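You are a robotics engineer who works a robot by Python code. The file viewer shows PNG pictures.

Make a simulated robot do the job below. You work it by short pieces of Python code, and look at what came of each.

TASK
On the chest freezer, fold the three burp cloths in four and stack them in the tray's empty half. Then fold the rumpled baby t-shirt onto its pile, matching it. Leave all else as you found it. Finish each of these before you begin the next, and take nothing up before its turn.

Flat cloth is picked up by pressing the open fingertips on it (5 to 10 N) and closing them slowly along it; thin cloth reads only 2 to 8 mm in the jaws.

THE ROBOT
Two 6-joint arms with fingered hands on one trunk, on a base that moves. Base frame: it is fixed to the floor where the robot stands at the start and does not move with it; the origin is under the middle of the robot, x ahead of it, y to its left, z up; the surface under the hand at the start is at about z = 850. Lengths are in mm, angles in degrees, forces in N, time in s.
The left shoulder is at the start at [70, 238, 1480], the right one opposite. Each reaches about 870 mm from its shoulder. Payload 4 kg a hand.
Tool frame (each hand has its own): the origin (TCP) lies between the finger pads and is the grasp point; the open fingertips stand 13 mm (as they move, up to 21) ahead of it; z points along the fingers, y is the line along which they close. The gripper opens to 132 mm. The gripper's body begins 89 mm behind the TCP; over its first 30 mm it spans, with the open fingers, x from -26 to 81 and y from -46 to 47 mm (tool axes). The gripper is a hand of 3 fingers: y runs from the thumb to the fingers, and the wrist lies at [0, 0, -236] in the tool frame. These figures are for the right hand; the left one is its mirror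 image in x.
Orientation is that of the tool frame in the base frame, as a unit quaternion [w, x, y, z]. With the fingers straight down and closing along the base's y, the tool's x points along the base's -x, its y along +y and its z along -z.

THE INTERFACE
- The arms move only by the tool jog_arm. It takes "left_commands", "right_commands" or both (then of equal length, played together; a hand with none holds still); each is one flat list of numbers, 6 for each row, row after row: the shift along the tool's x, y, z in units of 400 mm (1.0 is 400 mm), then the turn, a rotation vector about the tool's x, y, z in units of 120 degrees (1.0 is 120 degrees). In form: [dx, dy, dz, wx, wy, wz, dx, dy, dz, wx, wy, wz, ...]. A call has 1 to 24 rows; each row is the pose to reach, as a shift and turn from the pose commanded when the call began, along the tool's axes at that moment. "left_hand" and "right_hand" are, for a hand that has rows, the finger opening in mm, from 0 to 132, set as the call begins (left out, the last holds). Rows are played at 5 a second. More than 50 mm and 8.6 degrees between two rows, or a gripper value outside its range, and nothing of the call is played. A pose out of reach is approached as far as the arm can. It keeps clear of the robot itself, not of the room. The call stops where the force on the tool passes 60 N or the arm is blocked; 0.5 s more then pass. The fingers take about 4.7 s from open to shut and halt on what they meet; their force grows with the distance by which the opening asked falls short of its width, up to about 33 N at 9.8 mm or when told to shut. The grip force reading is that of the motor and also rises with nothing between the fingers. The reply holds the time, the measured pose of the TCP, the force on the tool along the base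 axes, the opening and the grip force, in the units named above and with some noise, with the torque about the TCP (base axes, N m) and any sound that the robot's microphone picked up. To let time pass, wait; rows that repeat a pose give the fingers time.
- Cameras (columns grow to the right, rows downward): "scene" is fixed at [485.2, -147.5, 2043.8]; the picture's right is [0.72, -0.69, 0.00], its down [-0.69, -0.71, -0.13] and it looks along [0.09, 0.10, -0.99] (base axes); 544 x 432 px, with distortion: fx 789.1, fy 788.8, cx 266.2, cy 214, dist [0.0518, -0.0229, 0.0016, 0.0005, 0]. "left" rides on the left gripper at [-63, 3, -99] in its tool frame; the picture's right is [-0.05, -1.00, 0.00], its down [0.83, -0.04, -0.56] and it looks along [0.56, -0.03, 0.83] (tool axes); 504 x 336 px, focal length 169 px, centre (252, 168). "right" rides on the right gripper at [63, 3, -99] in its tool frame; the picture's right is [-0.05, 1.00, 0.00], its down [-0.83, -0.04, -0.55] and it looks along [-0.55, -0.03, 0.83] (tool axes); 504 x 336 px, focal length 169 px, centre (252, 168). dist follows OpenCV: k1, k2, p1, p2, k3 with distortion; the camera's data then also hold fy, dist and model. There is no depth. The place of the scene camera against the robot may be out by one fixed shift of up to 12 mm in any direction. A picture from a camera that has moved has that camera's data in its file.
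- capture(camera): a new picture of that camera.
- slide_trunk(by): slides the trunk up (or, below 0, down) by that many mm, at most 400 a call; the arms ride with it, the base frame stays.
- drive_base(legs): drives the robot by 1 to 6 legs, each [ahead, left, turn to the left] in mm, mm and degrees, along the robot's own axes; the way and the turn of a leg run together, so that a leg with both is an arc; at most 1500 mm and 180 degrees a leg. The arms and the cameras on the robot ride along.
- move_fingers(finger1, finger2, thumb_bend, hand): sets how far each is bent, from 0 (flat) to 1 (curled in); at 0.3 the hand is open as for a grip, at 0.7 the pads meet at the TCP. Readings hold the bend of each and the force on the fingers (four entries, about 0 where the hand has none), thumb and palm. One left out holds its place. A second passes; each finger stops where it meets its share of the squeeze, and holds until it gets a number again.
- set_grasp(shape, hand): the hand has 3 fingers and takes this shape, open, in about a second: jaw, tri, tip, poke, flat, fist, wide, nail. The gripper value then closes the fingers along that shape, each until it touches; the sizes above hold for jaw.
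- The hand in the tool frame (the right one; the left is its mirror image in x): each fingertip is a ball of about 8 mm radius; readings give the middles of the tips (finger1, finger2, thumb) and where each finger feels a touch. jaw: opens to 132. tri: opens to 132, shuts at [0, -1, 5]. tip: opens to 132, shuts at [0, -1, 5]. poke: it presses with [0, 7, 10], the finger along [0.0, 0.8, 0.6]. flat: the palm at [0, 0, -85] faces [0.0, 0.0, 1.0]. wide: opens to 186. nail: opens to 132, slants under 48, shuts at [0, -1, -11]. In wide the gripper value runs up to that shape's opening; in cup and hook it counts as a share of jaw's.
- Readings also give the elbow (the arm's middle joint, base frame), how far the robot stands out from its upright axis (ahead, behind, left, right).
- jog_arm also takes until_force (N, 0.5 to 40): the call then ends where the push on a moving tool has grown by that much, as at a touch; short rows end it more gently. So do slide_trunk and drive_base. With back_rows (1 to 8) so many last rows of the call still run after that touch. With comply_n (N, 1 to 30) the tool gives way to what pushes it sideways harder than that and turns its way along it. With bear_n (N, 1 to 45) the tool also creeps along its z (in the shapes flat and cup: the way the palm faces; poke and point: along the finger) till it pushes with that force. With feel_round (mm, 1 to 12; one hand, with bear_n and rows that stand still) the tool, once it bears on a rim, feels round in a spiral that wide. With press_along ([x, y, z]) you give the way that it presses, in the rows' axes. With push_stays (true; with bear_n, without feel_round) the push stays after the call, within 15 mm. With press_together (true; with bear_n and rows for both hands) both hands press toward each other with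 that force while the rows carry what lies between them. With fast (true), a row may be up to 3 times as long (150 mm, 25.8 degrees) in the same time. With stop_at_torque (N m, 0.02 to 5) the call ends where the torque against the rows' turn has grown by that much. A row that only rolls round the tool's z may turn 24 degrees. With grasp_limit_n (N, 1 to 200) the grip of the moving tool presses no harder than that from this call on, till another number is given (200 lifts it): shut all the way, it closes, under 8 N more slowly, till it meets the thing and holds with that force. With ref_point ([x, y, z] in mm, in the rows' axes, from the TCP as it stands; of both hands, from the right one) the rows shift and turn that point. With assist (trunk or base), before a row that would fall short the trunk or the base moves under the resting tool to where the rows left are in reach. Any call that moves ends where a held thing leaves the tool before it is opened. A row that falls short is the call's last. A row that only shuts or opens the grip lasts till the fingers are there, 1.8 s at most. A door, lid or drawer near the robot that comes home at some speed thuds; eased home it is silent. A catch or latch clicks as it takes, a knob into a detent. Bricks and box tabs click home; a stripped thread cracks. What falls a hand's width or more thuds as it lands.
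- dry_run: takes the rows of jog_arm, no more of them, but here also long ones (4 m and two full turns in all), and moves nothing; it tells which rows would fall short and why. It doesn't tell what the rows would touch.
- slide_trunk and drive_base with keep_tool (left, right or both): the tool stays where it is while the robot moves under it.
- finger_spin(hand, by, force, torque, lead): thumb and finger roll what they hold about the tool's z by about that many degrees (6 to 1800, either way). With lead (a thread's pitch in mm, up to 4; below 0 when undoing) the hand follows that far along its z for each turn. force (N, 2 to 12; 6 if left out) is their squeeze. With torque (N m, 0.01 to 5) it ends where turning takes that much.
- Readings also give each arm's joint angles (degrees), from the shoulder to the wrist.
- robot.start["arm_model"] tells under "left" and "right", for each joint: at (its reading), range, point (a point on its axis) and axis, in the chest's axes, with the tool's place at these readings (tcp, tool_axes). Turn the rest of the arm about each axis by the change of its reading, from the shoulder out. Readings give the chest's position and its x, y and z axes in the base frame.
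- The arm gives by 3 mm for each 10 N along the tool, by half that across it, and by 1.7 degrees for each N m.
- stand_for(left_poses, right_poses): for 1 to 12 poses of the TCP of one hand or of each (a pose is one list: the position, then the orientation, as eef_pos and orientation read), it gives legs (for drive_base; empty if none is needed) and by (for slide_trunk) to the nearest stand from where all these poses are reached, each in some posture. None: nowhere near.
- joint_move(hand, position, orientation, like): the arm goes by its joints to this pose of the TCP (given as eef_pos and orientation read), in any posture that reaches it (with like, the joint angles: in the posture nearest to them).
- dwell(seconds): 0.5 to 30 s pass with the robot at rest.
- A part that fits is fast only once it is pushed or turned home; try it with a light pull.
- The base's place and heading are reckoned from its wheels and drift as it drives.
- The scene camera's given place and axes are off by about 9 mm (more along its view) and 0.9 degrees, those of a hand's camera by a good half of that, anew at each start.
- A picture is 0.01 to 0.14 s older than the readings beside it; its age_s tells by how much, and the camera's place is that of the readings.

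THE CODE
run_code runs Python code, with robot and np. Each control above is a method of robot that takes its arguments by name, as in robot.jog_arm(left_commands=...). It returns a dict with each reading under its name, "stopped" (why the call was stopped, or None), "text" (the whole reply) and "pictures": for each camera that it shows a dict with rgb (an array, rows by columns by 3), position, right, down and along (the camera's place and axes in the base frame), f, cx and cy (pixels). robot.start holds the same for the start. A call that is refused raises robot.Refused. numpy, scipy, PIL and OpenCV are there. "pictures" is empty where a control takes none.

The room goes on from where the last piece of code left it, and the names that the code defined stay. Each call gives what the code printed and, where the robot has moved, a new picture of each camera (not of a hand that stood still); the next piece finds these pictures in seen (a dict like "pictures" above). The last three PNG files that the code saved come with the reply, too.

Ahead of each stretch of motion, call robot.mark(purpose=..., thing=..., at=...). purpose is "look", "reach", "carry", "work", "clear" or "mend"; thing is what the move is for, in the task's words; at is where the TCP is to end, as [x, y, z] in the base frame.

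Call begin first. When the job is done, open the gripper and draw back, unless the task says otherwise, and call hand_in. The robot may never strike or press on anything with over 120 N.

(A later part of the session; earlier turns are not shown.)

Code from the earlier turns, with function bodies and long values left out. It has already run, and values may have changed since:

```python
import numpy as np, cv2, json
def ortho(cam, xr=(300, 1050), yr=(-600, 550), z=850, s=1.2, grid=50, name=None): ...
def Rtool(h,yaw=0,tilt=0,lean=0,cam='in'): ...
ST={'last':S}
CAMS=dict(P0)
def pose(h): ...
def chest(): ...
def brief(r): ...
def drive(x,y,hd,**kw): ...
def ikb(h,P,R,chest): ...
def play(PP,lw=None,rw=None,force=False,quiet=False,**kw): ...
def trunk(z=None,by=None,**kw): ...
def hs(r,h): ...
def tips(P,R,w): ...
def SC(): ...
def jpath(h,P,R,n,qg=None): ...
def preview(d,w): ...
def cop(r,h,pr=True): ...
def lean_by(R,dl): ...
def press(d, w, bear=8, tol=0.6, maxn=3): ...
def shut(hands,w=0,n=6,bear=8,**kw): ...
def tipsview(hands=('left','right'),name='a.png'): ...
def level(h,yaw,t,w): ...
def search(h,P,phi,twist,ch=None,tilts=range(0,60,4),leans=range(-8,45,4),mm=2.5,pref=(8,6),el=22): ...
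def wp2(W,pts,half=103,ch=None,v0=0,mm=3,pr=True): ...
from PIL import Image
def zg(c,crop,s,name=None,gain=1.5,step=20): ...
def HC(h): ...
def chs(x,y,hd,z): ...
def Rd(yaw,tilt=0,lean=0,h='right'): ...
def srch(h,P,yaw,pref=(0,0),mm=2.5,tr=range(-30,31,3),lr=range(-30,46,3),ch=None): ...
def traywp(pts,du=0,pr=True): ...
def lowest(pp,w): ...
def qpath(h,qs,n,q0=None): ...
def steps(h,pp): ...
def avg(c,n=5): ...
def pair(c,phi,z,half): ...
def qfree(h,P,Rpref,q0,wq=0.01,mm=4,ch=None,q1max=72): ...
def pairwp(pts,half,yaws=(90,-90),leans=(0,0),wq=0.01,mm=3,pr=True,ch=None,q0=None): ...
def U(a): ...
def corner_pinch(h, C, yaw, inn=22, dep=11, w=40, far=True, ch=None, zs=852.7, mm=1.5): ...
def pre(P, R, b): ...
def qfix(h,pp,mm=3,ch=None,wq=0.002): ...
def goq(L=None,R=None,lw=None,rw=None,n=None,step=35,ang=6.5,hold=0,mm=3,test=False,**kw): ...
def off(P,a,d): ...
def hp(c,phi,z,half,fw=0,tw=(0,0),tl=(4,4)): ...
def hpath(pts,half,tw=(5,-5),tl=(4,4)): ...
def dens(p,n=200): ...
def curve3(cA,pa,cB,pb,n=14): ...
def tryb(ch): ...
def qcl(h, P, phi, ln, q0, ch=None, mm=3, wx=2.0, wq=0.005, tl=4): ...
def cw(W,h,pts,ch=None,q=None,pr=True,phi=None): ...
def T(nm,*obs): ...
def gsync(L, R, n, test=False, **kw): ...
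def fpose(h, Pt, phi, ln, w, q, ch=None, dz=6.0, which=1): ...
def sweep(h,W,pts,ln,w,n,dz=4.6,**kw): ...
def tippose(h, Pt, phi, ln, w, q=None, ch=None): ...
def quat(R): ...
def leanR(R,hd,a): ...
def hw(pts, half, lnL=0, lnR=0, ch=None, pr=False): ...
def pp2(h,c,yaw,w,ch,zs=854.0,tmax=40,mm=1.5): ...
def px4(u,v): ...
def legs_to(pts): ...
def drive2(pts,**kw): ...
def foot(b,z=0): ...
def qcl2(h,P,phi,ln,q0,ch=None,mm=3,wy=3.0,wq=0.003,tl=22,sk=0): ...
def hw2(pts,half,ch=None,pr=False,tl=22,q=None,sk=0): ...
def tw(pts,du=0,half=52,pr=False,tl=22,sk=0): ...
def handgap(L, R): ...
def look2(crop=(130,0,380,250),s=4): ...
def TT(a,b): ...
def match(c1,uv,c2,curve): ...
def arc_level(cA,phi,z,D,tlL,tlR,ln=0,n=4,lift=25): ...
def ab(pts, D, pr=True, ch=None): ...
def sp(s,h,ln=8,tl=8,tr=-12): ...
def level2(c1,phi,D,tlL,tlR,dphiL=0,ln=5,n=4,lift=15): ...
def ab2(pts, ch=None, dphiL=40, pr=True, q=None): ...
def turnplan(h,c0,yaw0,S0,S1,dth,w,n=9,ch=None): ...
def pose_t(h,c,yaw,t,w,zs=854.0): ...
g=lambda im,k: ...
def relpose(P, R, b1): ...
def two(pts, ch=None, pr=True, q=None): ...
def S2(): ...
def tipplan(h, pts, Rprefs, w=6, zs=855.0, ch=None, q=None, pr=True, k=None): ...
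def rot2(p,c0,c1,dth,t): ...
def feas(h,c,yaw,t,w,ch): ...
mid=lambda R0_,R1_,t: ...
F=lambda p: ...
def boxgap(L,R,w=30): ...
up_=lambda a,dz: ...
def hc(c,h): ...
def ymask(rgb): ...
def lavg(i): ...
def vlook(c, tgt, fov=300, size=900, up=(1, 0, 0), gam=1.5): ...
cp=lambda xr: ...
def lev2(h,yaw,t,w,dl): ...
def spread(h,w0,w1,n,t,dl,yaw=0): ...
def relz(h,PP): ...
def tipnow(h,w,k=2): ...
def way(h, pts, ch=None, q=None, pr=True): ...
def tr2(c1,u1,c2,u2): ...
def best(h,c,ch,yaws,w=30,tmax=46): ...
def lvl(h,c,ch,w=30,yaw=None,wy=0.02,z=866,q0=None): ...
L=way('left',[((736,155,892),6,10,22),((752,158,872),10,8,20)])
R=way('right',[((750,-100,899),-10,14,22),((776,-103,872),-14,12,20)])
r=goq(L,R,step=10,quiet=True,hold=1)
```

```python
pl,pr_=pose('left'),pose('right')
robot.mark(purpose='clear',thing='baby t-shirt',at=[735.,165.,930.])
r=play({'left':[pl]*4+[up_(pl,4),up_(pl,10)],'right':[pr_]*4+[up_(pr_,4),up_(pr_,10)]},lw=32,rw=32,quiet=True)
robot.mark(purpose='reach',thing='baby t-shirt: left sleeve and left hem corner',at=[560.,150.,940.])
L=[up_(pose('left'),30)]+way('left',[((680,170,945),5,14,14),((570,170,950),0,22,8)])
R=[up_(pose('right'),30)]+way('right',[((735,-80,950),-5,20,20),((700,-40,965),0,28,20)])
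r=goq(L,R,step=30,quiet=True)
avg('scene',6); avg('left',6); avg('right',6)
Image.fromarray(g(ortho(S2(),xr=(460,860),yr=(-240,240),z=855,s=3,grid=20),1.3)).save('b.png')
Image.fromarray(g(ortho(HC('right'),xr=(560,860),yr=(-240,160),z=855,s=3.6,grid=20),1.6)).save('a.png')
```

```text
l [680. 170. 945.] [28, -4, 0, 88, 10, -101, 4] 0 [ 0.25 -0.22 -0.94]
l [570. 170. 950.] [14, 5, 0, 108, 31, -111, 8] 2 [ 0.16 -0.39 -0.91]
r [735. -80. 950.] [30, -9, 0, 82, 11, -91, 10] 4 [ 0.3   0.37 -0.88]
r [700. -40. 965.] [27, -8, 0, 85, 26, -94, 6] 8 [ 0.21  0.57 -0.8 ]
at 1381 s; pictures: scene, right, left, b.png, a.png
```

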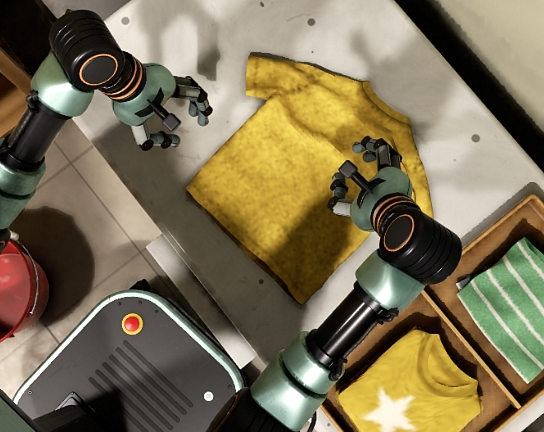

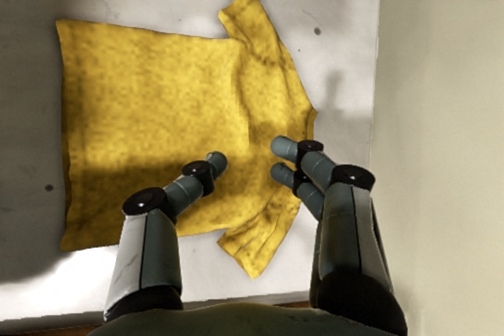

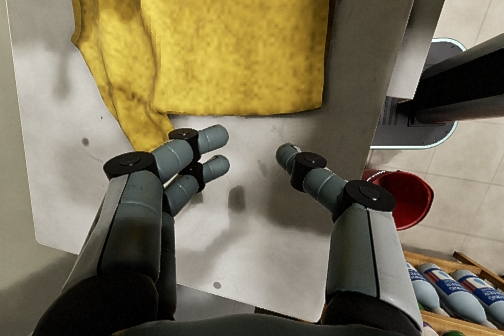

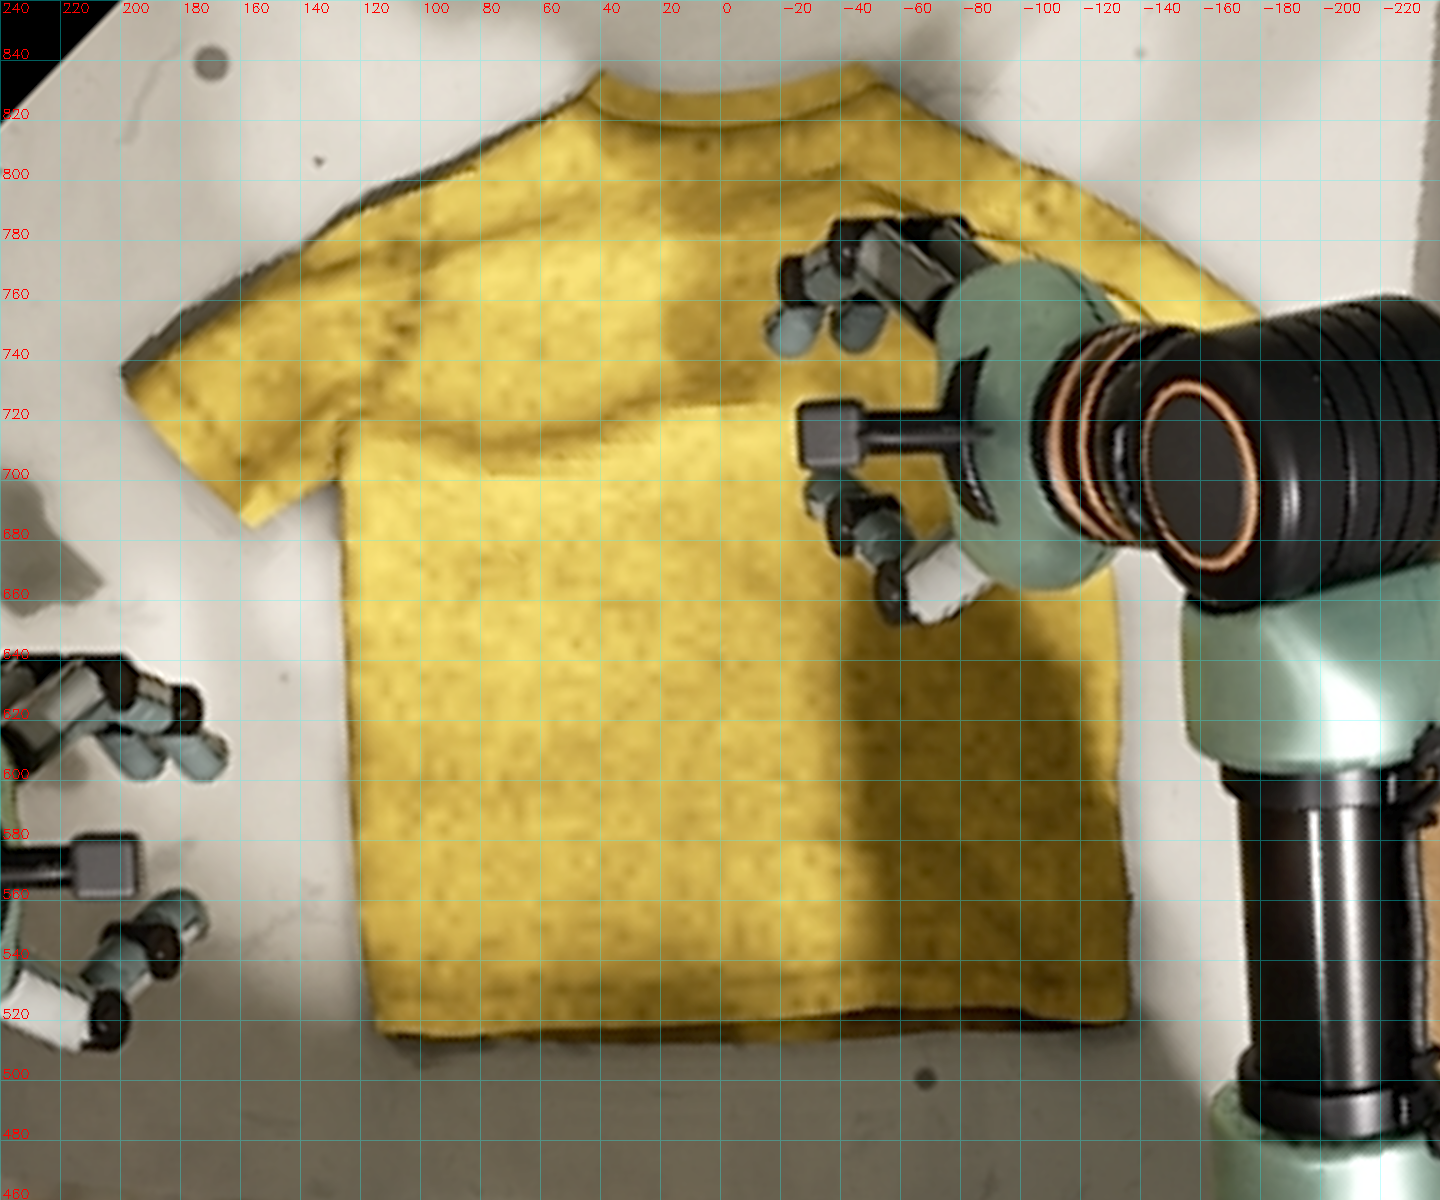

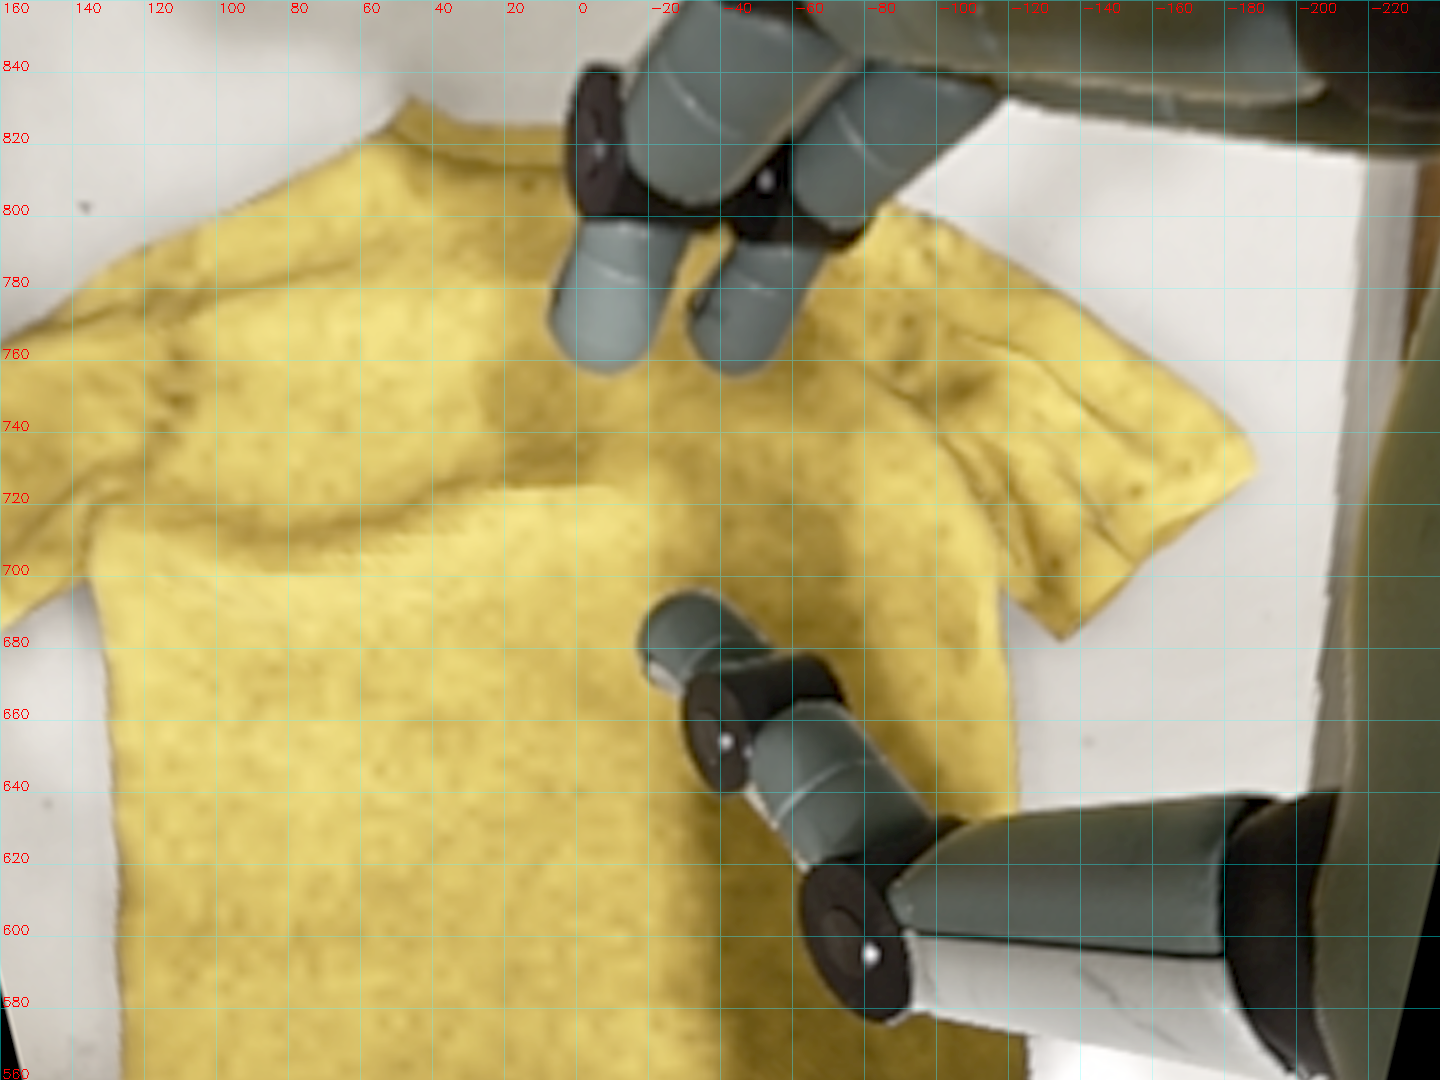

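```python
ch=chest(); W=26
print([ (yw,lvl('left',(542,107),ch,W,yaw=yw,wy=0.3)) for yw in (0,-10,-20)])
for hd in (12,14,16): print(hd,lvl('right',(738,163),chs(100,-28,hd,1325),W,yaw=10,wy=0.1),lvl('left',(552,107),chs(100,-28,hd,1325),W,yaw=0,wy=0.1))
PL,RL,t1=pp2('left',(541,106),-6,W,ch,zs=854.5); print(t1,tips(PL,RL,W).round())
robot.mark(purpose='reach',thing='baby t-shirt: left hem corner',at=[float(x) for x in PL])
r=goq([(PL+[3,15,45],RL),(PL+[0,0,14],RL)],None,lw=W,step=22,quiet=True)
avg('left',6)
im=g(ortho(HC('left'),xr=(490,610),yr=(50,170),z=855,s=8,grid=10),1.6); Image.fromarray(im).save('a.png')
```

```text
[(0, (24, 0)), (-10, (23, -10)), (-20, (23, -20))]
12 (33, 7) (39, -4)
14 (26, 8) (43, -4)
16 (20, 7) (48, -3)
24 [[564. 114. 862.]
 [561.  93. 872.]
 [520. 108. 864.]]
left dev max 1 end 0 (np.float64(23.1), np.float64(3.0))
at 1382 s; pictures: scene, left, a.png
```

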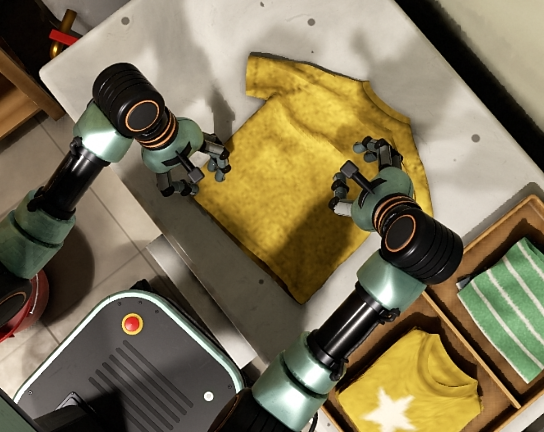

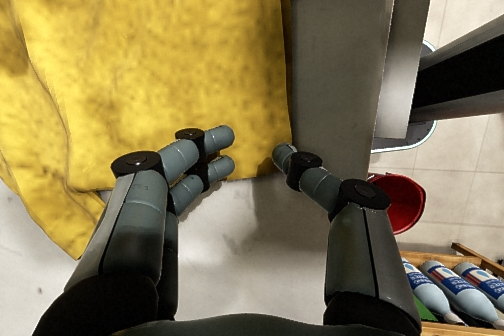

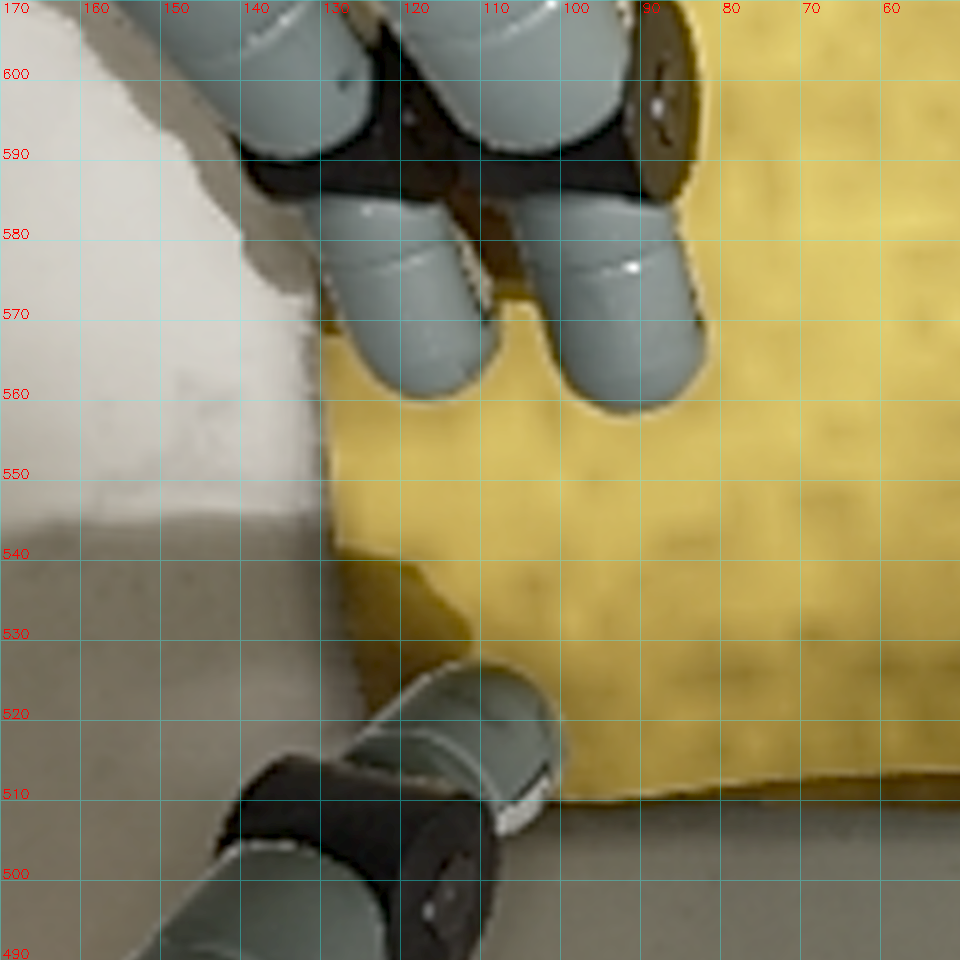

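```python
PL,RL=pose_t('left',(539,112),-6,24,W,zs=854.5)
r=goq([up_((PL,RL),8)],None,n=1,quiet=True)
ys=press({'left':(PL,RL)},W,bear=8)
def shut2(d,w0,n=9,bear=8,lim=20):
    # d: {hand:(shift along the closing line, extra lean)}
    PP={}
    for h,(s,dl) in d.items():
        P,R=pose(h); e=R[:,1].copy(); e[2]=0; e/=np.linalg.norm(e); m=max(1,w0/5.6)
        PP[h]=[(P+e*s*min(1,i/m),lean_by(R,dl*min(1,i/m))) for i in range(1,n+1)]
    r=play(PP,lw=0 if 'left' in d else None,rw=0 if 'right' in d else None,quiet=True,force=True,bear_n=bear,grasp_limit_n=lim)
    for h in d: hs(r,h)
    return r
robot.mark(purpose='work',thing='baby t-shirt: pinch its left hem corner',at=[float(x) for x in PL])
r=shut2({'left':(8,0)},W)
avg('left',4); Image.fromarray(zg(CAMS['left'],(130,40,380,240),4,None,1.5)).save('a.png')
```

```text
left cop 1.2 Fz -7.1 z 867.6 lean 5.8 w 26.4 ff [0.0, 0.0, 0.1, 0.1, 0.8, 0.0]
left [548.4, 109.6, 868.0] F [1.3, -0.7, 6.8] w 0.0 gf 19.9 ff [0.0, 0.3, 0.0, 0.0, 0.1, 0.0] tips [[-12.2, 2.0, 5.3], [12.3, 8.3, 4.0], [-0.1, -4.4, 3.9]] touch [None, [15.9, 6.8, 13.0], None]
at 1388 s; pictures: scene, left, a.png
```

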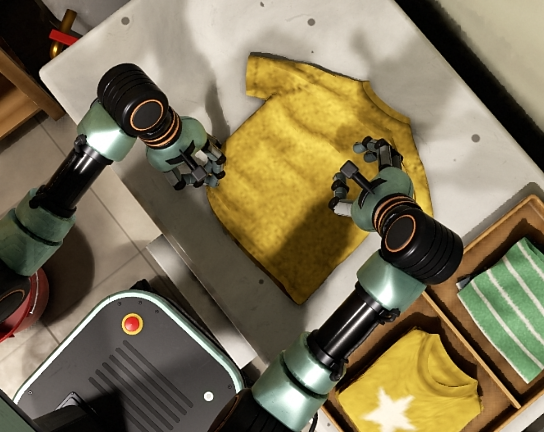

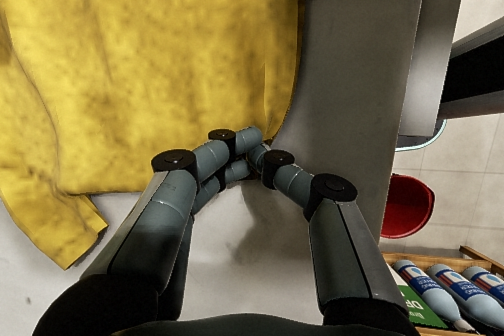

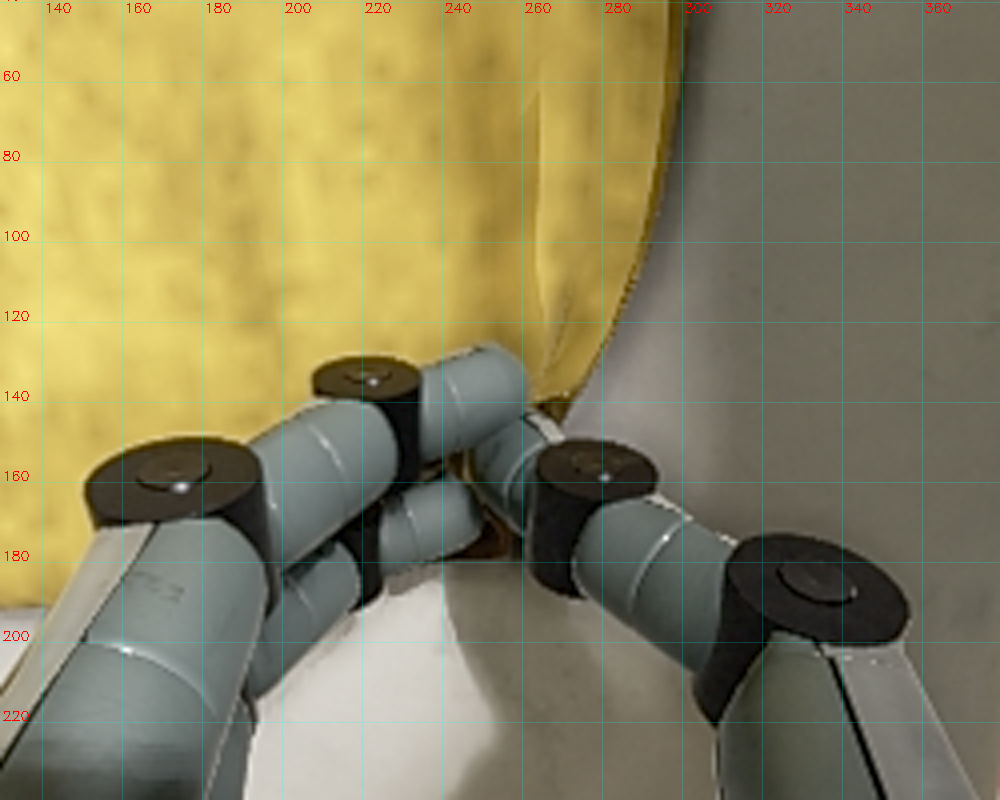

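```python
pl=pose('left'); ch1=chs(100,-28,14.5,1325)
q,p,R1,e=qfree('left',np.array([549,107,888.]),Rtool('left',-6,40,12),np.array(ST['last']['left_joint angles']),ch=ch1,mm=4); print(q.round(),e,R1[:,2].round(2))
print(ikb('left',np.array([549,107,888.]),R1,chest()))
robot.mark(purpose='reach',thing='baby t-shirt: left sleeve',at=[738.,163.,868.])
r=goq([up_(pl,9),(np.array([549,107,888.]),R1)],None,step=8,quiet=True)
r=drive(100,-28,14.5,keep_tool='left')
ch=chest(); a=pp2('right',(738,163),8,24,ch,zs=854.5); PR,RR,t2=a; print(t2,tips(PR,RR,24).round())
r=goq(None,[(PR+[-5,-15,50],RR),(PR+[0,0,22],RR)],rw=24,step=22,quiet=True)
avg('right',6); avg('left',4)
Image.fromarray(g(ortho(HC('right'),xr=(660,820),yr=(70,230),z=856,s=6,grid=10),1.6)).save('a.png')
Image.fromarray(zg(CAMS['left'],(130,40,380,240),4,None,1.5)).save('b.png')
```

```text
[  13.   -6.    0.   85.   46. -100.  -16.] 9.20041641092163 [ 0.1  -0.77 -0.63]
(18.02517411787521, array([  7.22656866,   8.31423686,   0.        ,  92.16386451,
        59.04699322, -93.5893047 ,  -8.21573869]))
t 1391.2 stopped None
  left [548.7, 106.8, 885.1] F [0.1, 0.2, 0.5] w 0.0 gf 19.5 q [13.2, -5.5, 0.0, 85.0, 45.9, -100.5, -15.6]
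  right [700.0, 70.7, 965.7] F [0.5, 0.6, -0.9] w 30.8 gf 0.0 q [27.6, -8.5, 0.0, 85.7, 25.2, -95.0, 6.1]
[99.2, -31.0, 14.3] [104.7, -27.3, 1325.0]
28 [[756. 177. 874.]
 [760. 156. 862.]
 [718. 160. 864.]]
right dev max 3 end 1 (np.float64(21.9), np.float64(3.3))
at 1394 s; pictures: scene, right, left, a.png, b.png
```

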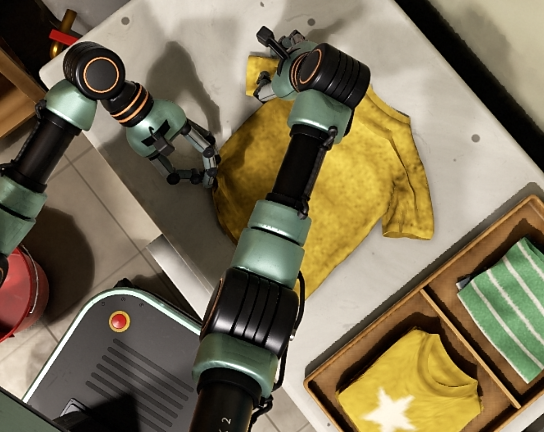

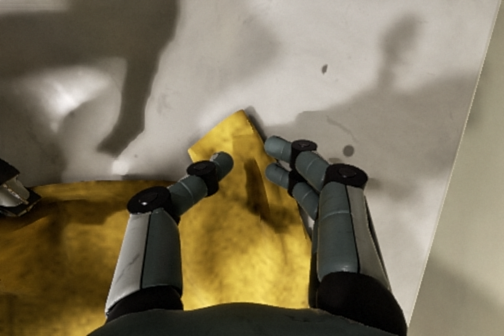

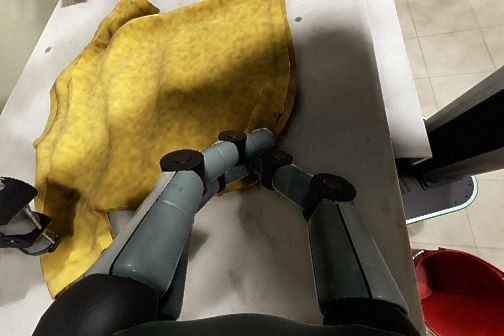

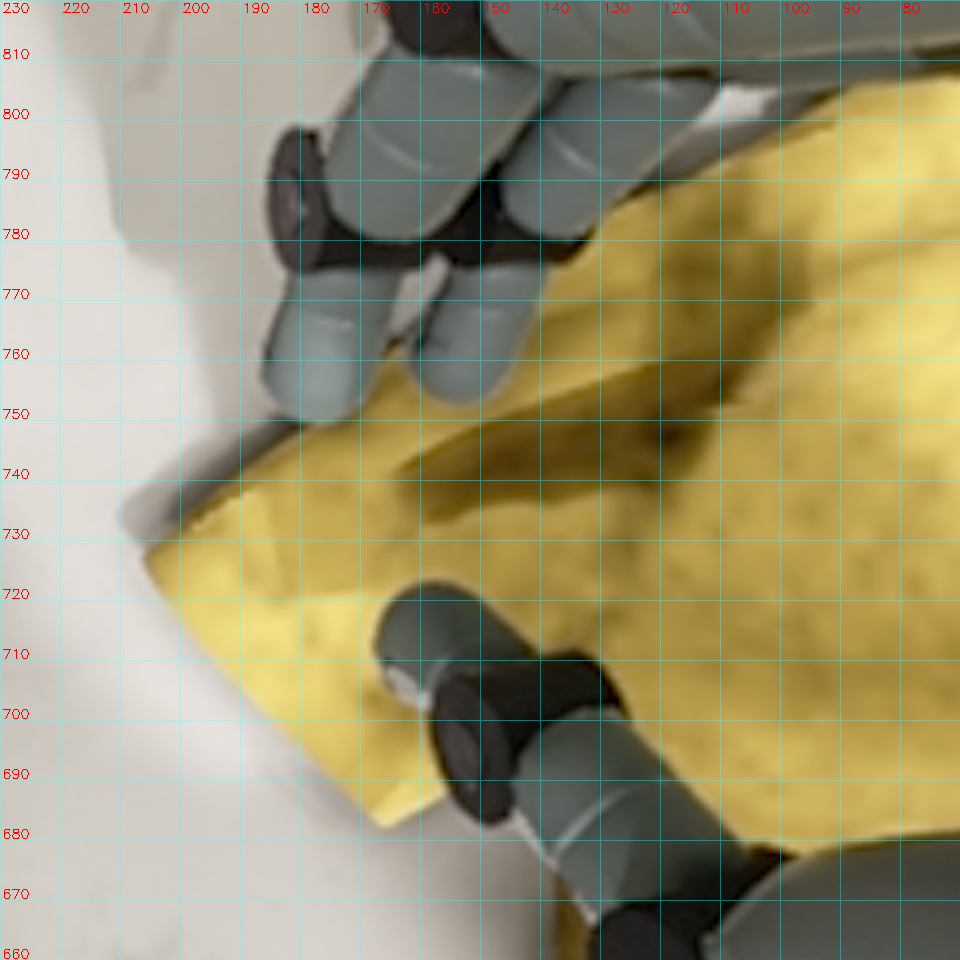

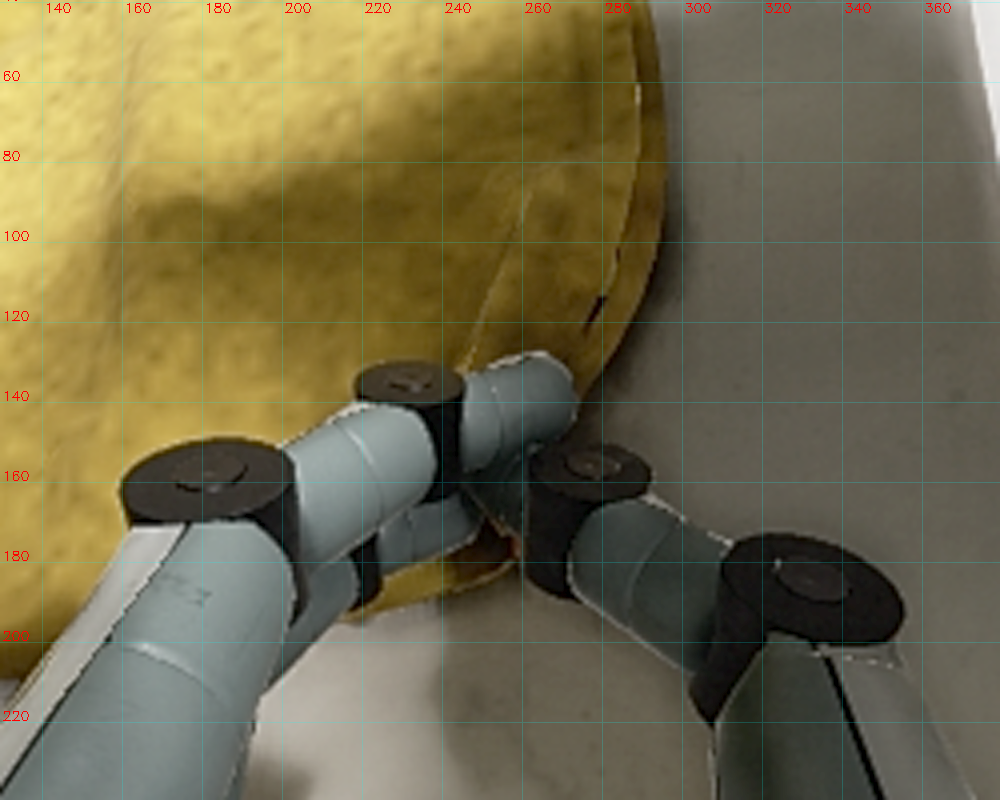

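```python
PR,RR,t2=pp2('right',(732,167),10,24,ch,zs=854.5); print(t2,tips(PR,RR,24).round())
r=goq(None,[up_((PR,RR),8)],n=2,quiet=True)
ys=press({'right':(PR,RR)},24,bear=8)
robot.mark(purpose='work',thing='baby t-shirt: pinch its left sleeve',at=[float(x) for x in PR])
r=shut2({'right':(0,0)},24)
avg('right',4); Image.fromarray(zg(CAMS['right'],(130,40,380,240),4,None,1.6)).save('a.png')
```

```text
28 [[750. 181. 874.]
 [754. 161. 862.]
 [712. 163. 864.]]
   right cop 1.8 Fz -9.7 z 868.4 lean 6.7 w 23.2 ff [0.0, 0.9, 0.0, 0.1, 2.3, 0.0]
right [735.3, 171.5, 868.0] F [0.8, 0.6, 7.9] w 0.0 gf 19.6 ff [0.0, 2.0, 0.0, 0.0, 0.0, 0.0] tips [[11.2, -4.7, 1.9], [-12.0, 12.6, 3.2], [-0.3, -0.5, 1.9]] touch [None, [-15.2, 9.8, 11.6], None]
at 1400 s; pictures: scene, right, a.png
```

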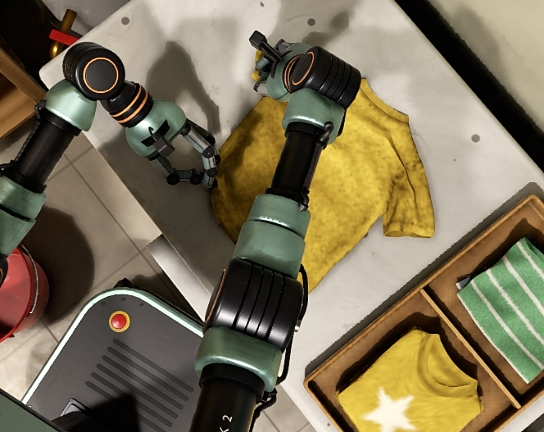

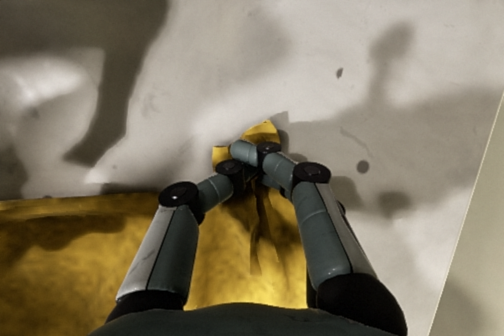

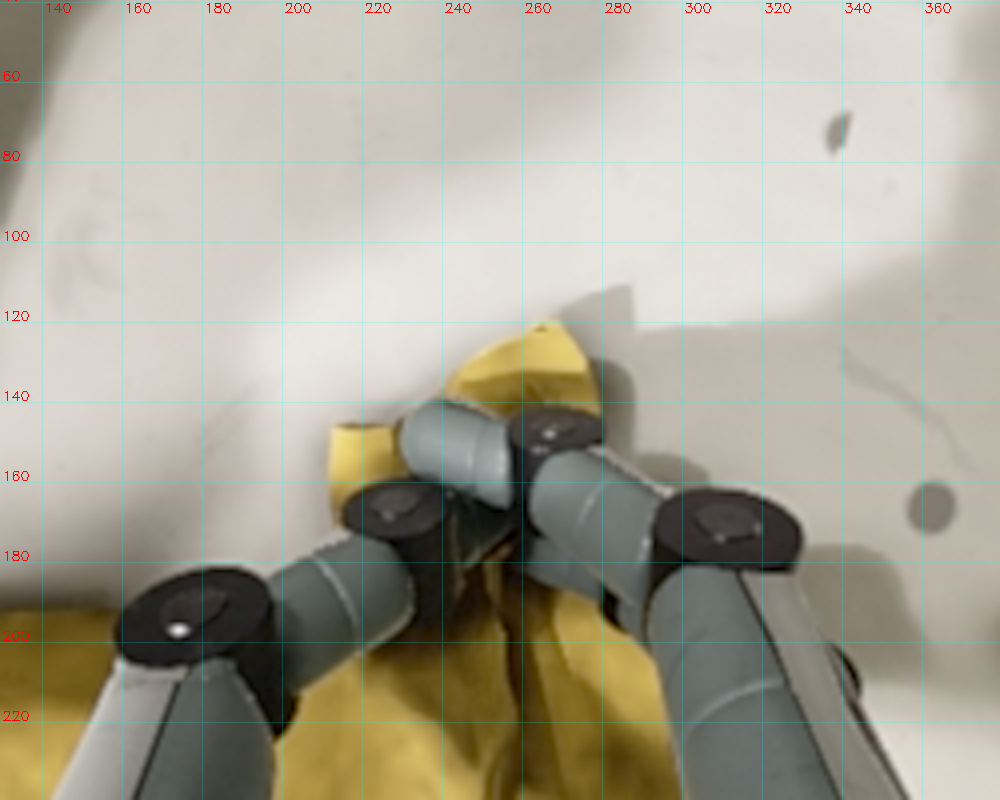

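```python
pl,pr_=pose('left'),pose('right')
robot.mark(purpose='work',thing='baby t-shirt: fold its left side over the back',at=[738.,2.,880.])
R=[up_(pr_,10)]+way('right',[((735,158,903),8,34,8),((735,135,922),4,40,8)])
L=[(pl[0]+[0,0,2],pl[1]),(pl[0]+[0,0,4],pl[1]),(pl[0]+[0,-1,6],pl[1])]
r=goq(L,R,step=10,quiet=True)
r=drive(86,-31,8.0)
avg('scene',6); look2((60,0,440,336),2.6)
Image.fromarray(g(ortho(S2(),xr=(460,860),yr=(-240,240),z=857,s=3,grid=20),1.3)).save('b.png')
```

```text
r [735. 158. 903.] [46, -13, 0, 41, 24, -75, 8] 2 [ 0.01  0.57 -0.82]
r [735. 135. 922.] [39, -10, 0, 57, 29, -79, 11] 0 [ 0.06  0.65 -0.76]
t 1404.1 stopped None
  left [546.5, 55.7, 891.3] F [0.6, 0.1, 0.8] w 0.0 gf 19.9 q [13.0, -5.7, 0.0, 86.3, 45.9, -101.3, -14.7]
  right [733.3, 64.8, 916.0] F [0.6, 0.4, -0.8] w 0.0 gf 9.3 q [37.9, -10.8, 0.0, 57.7, 28.2, -79.6, 11.7]
[88.1, -29.1, 7.9] [91.4, -28.3, 1325.0]
at 1404 s; pictures: scene, right, left, a.png, b.png
```

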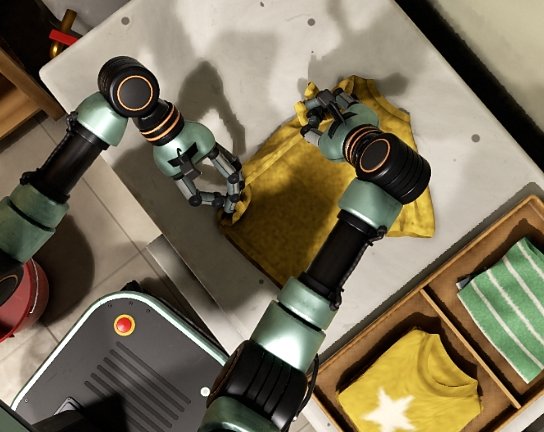

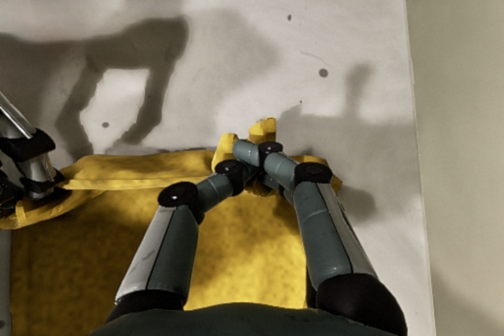

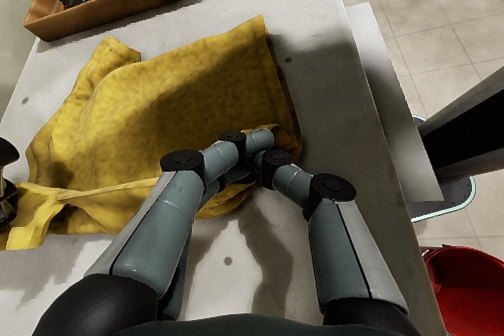

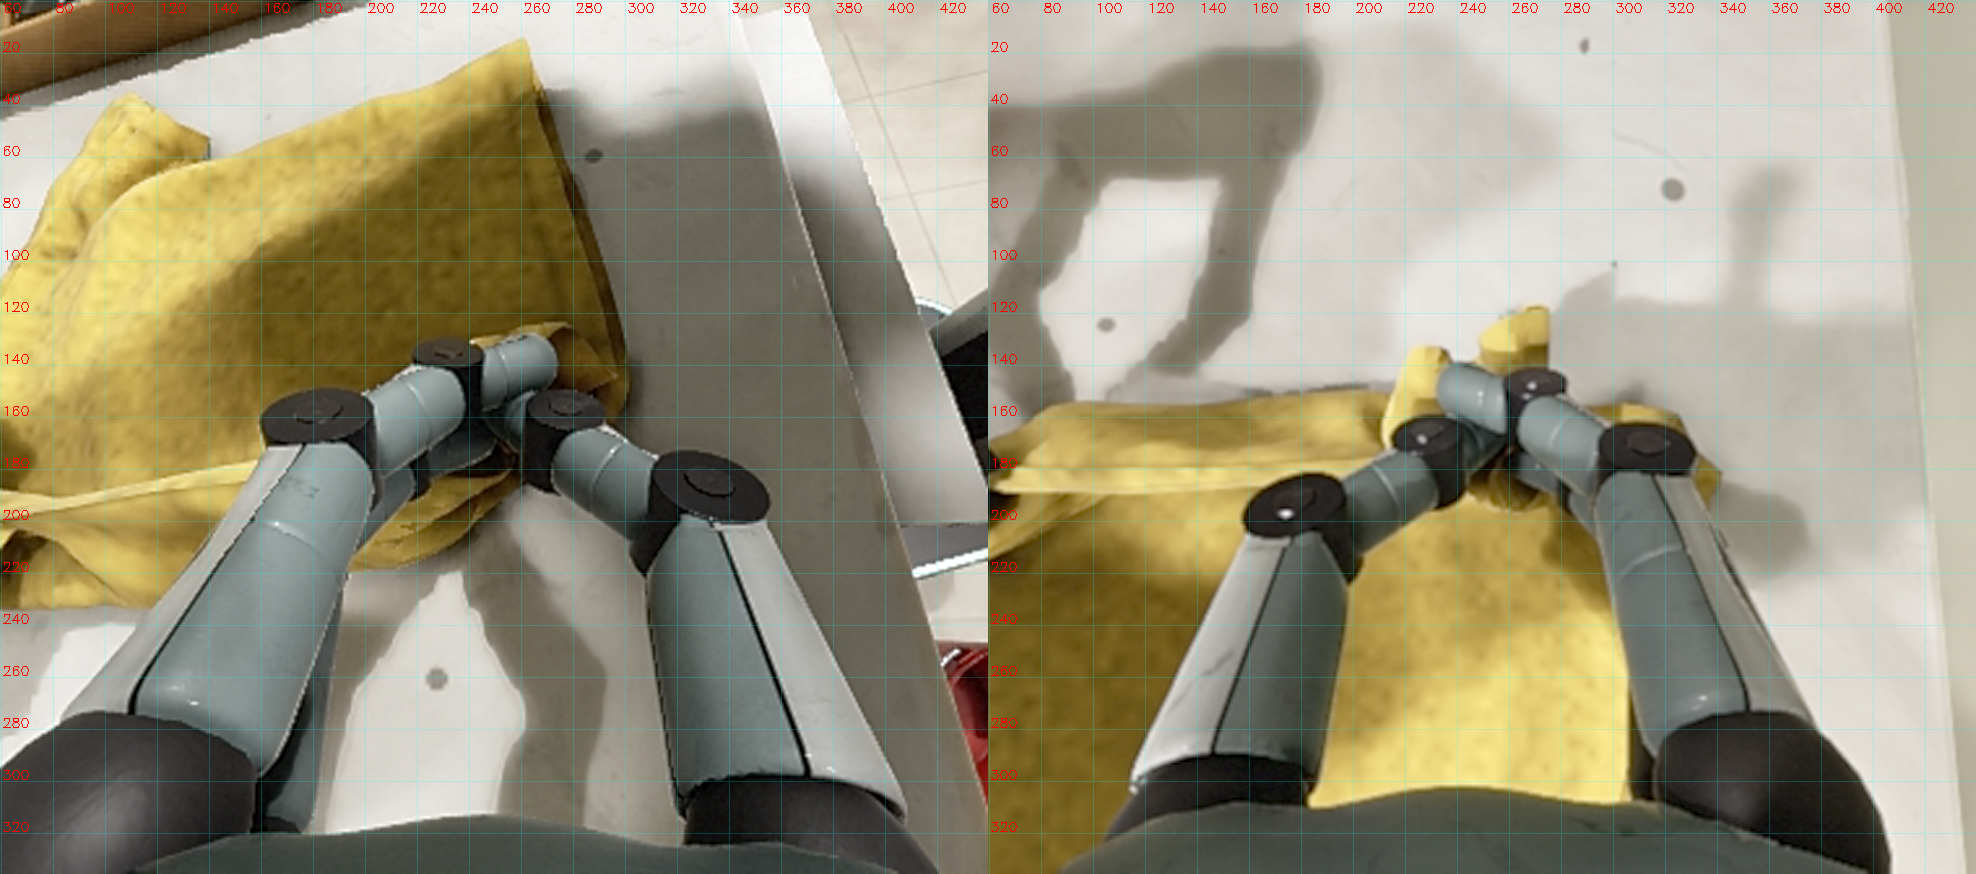

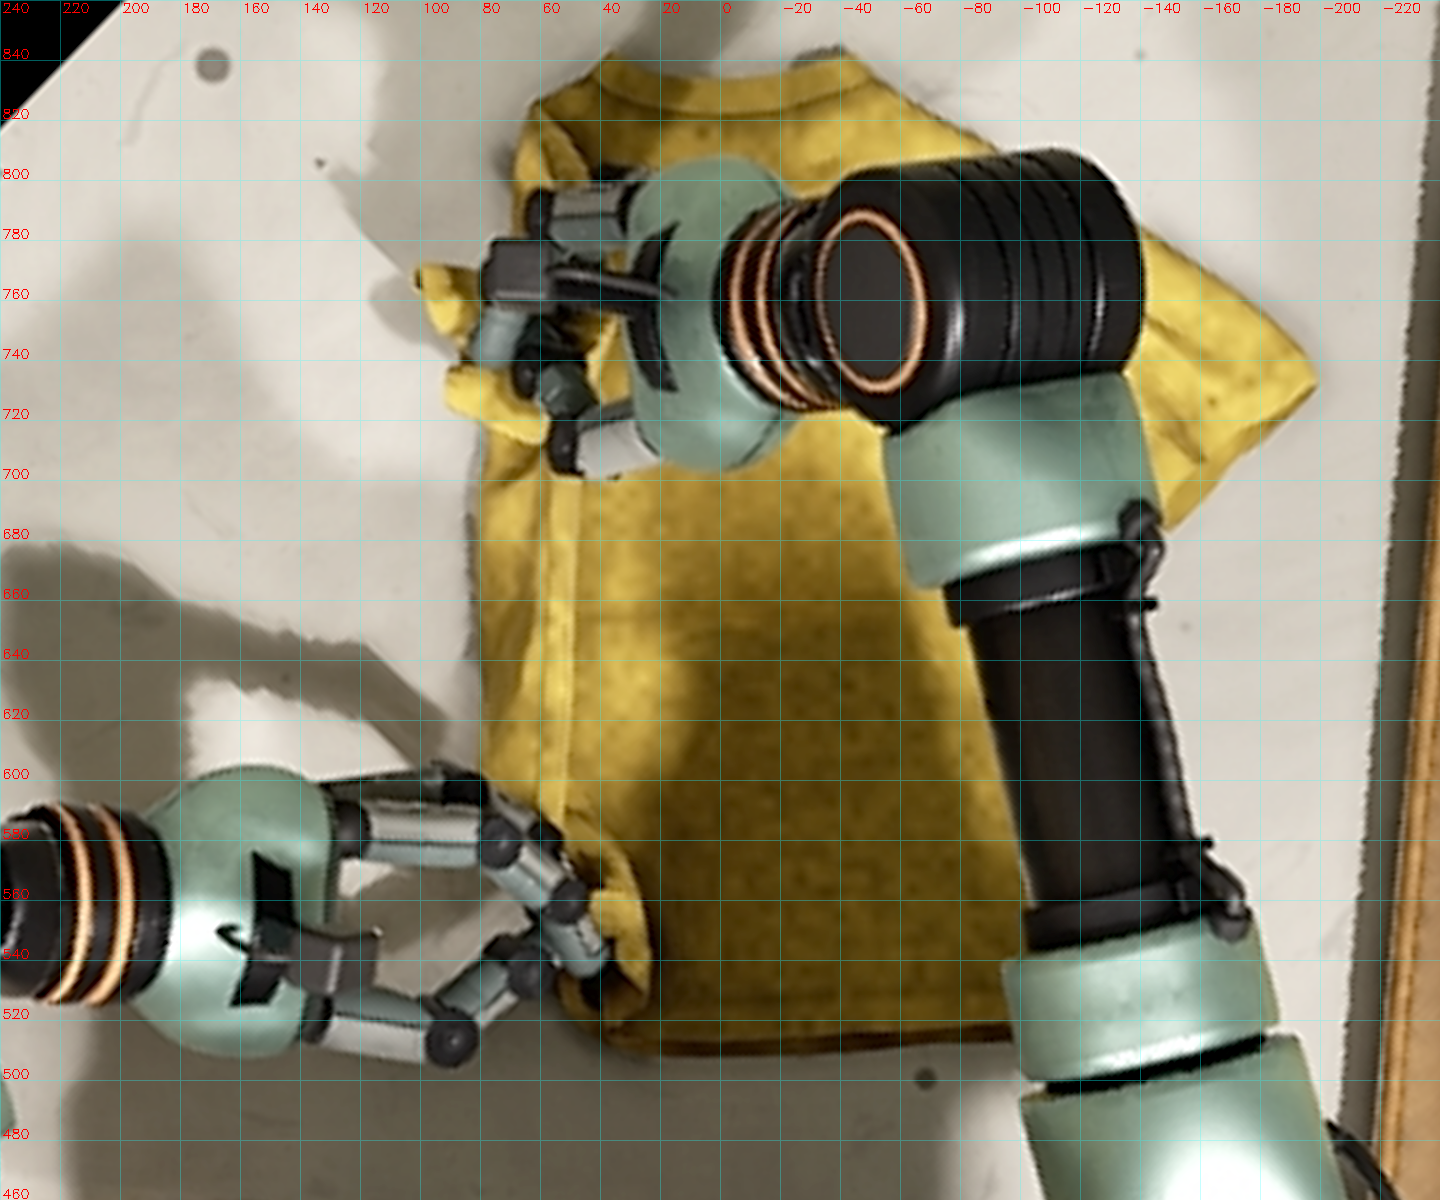

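```python
R=way('right',[((734,42,906),2,50,8),((734,20,890),0,58,8)])
pl=pose('left'); L=[(np.array([547,52,887.]),pl[1]),(np.array([547,48,881.]),pl[1])]
r=goq(L,R,step=8,quiet=True,hold=1)
for h in ('left','right'): hs(r,h)
avg('scene',6); look2((60,60,440,336),2.6)
Image.fromarray(g(ortho(S2(),xr=(460,860),yr=(-240,240),z=860,s=3,grid=20),1.3)).save('b.png')
```

```text
r [734.  42. 906.] [39, -4, 0, 49, 46, -77, -2] 1 [ 0.07  0.76 -0.64]
r [734.  20. 890.] [39, 0, 0, 42, 59, -74, -10] 0 [ 0.08  0.84 -0.53]
left [547.2, 47.8, 881.2] F [0.5, 0.2, 1.2] w 0.0 gf 19.8 ff [0.1, 0.0, 0.1, 0.0, 0.1, 0.0] tips [[-12.1, -5.7, 2.9], [12.3, 8.3, 4.0], [0.5, -3.1, 2.8]] touch None
right [733.8, 19.3, 889.9] F [0.7, 1.4, -0.6] w 0.0 gf 8.8 ff [0.1, 0.1, 0.0, 0.0, 0.0, 0.1] tips [[11.8, -3.2, 1.8], [-12.0, 12.2, 4.0], [-0.3, -0.5, 1.9]] touch None
at 1406 s; pictures: scene, right, left, a.png, b.png
```

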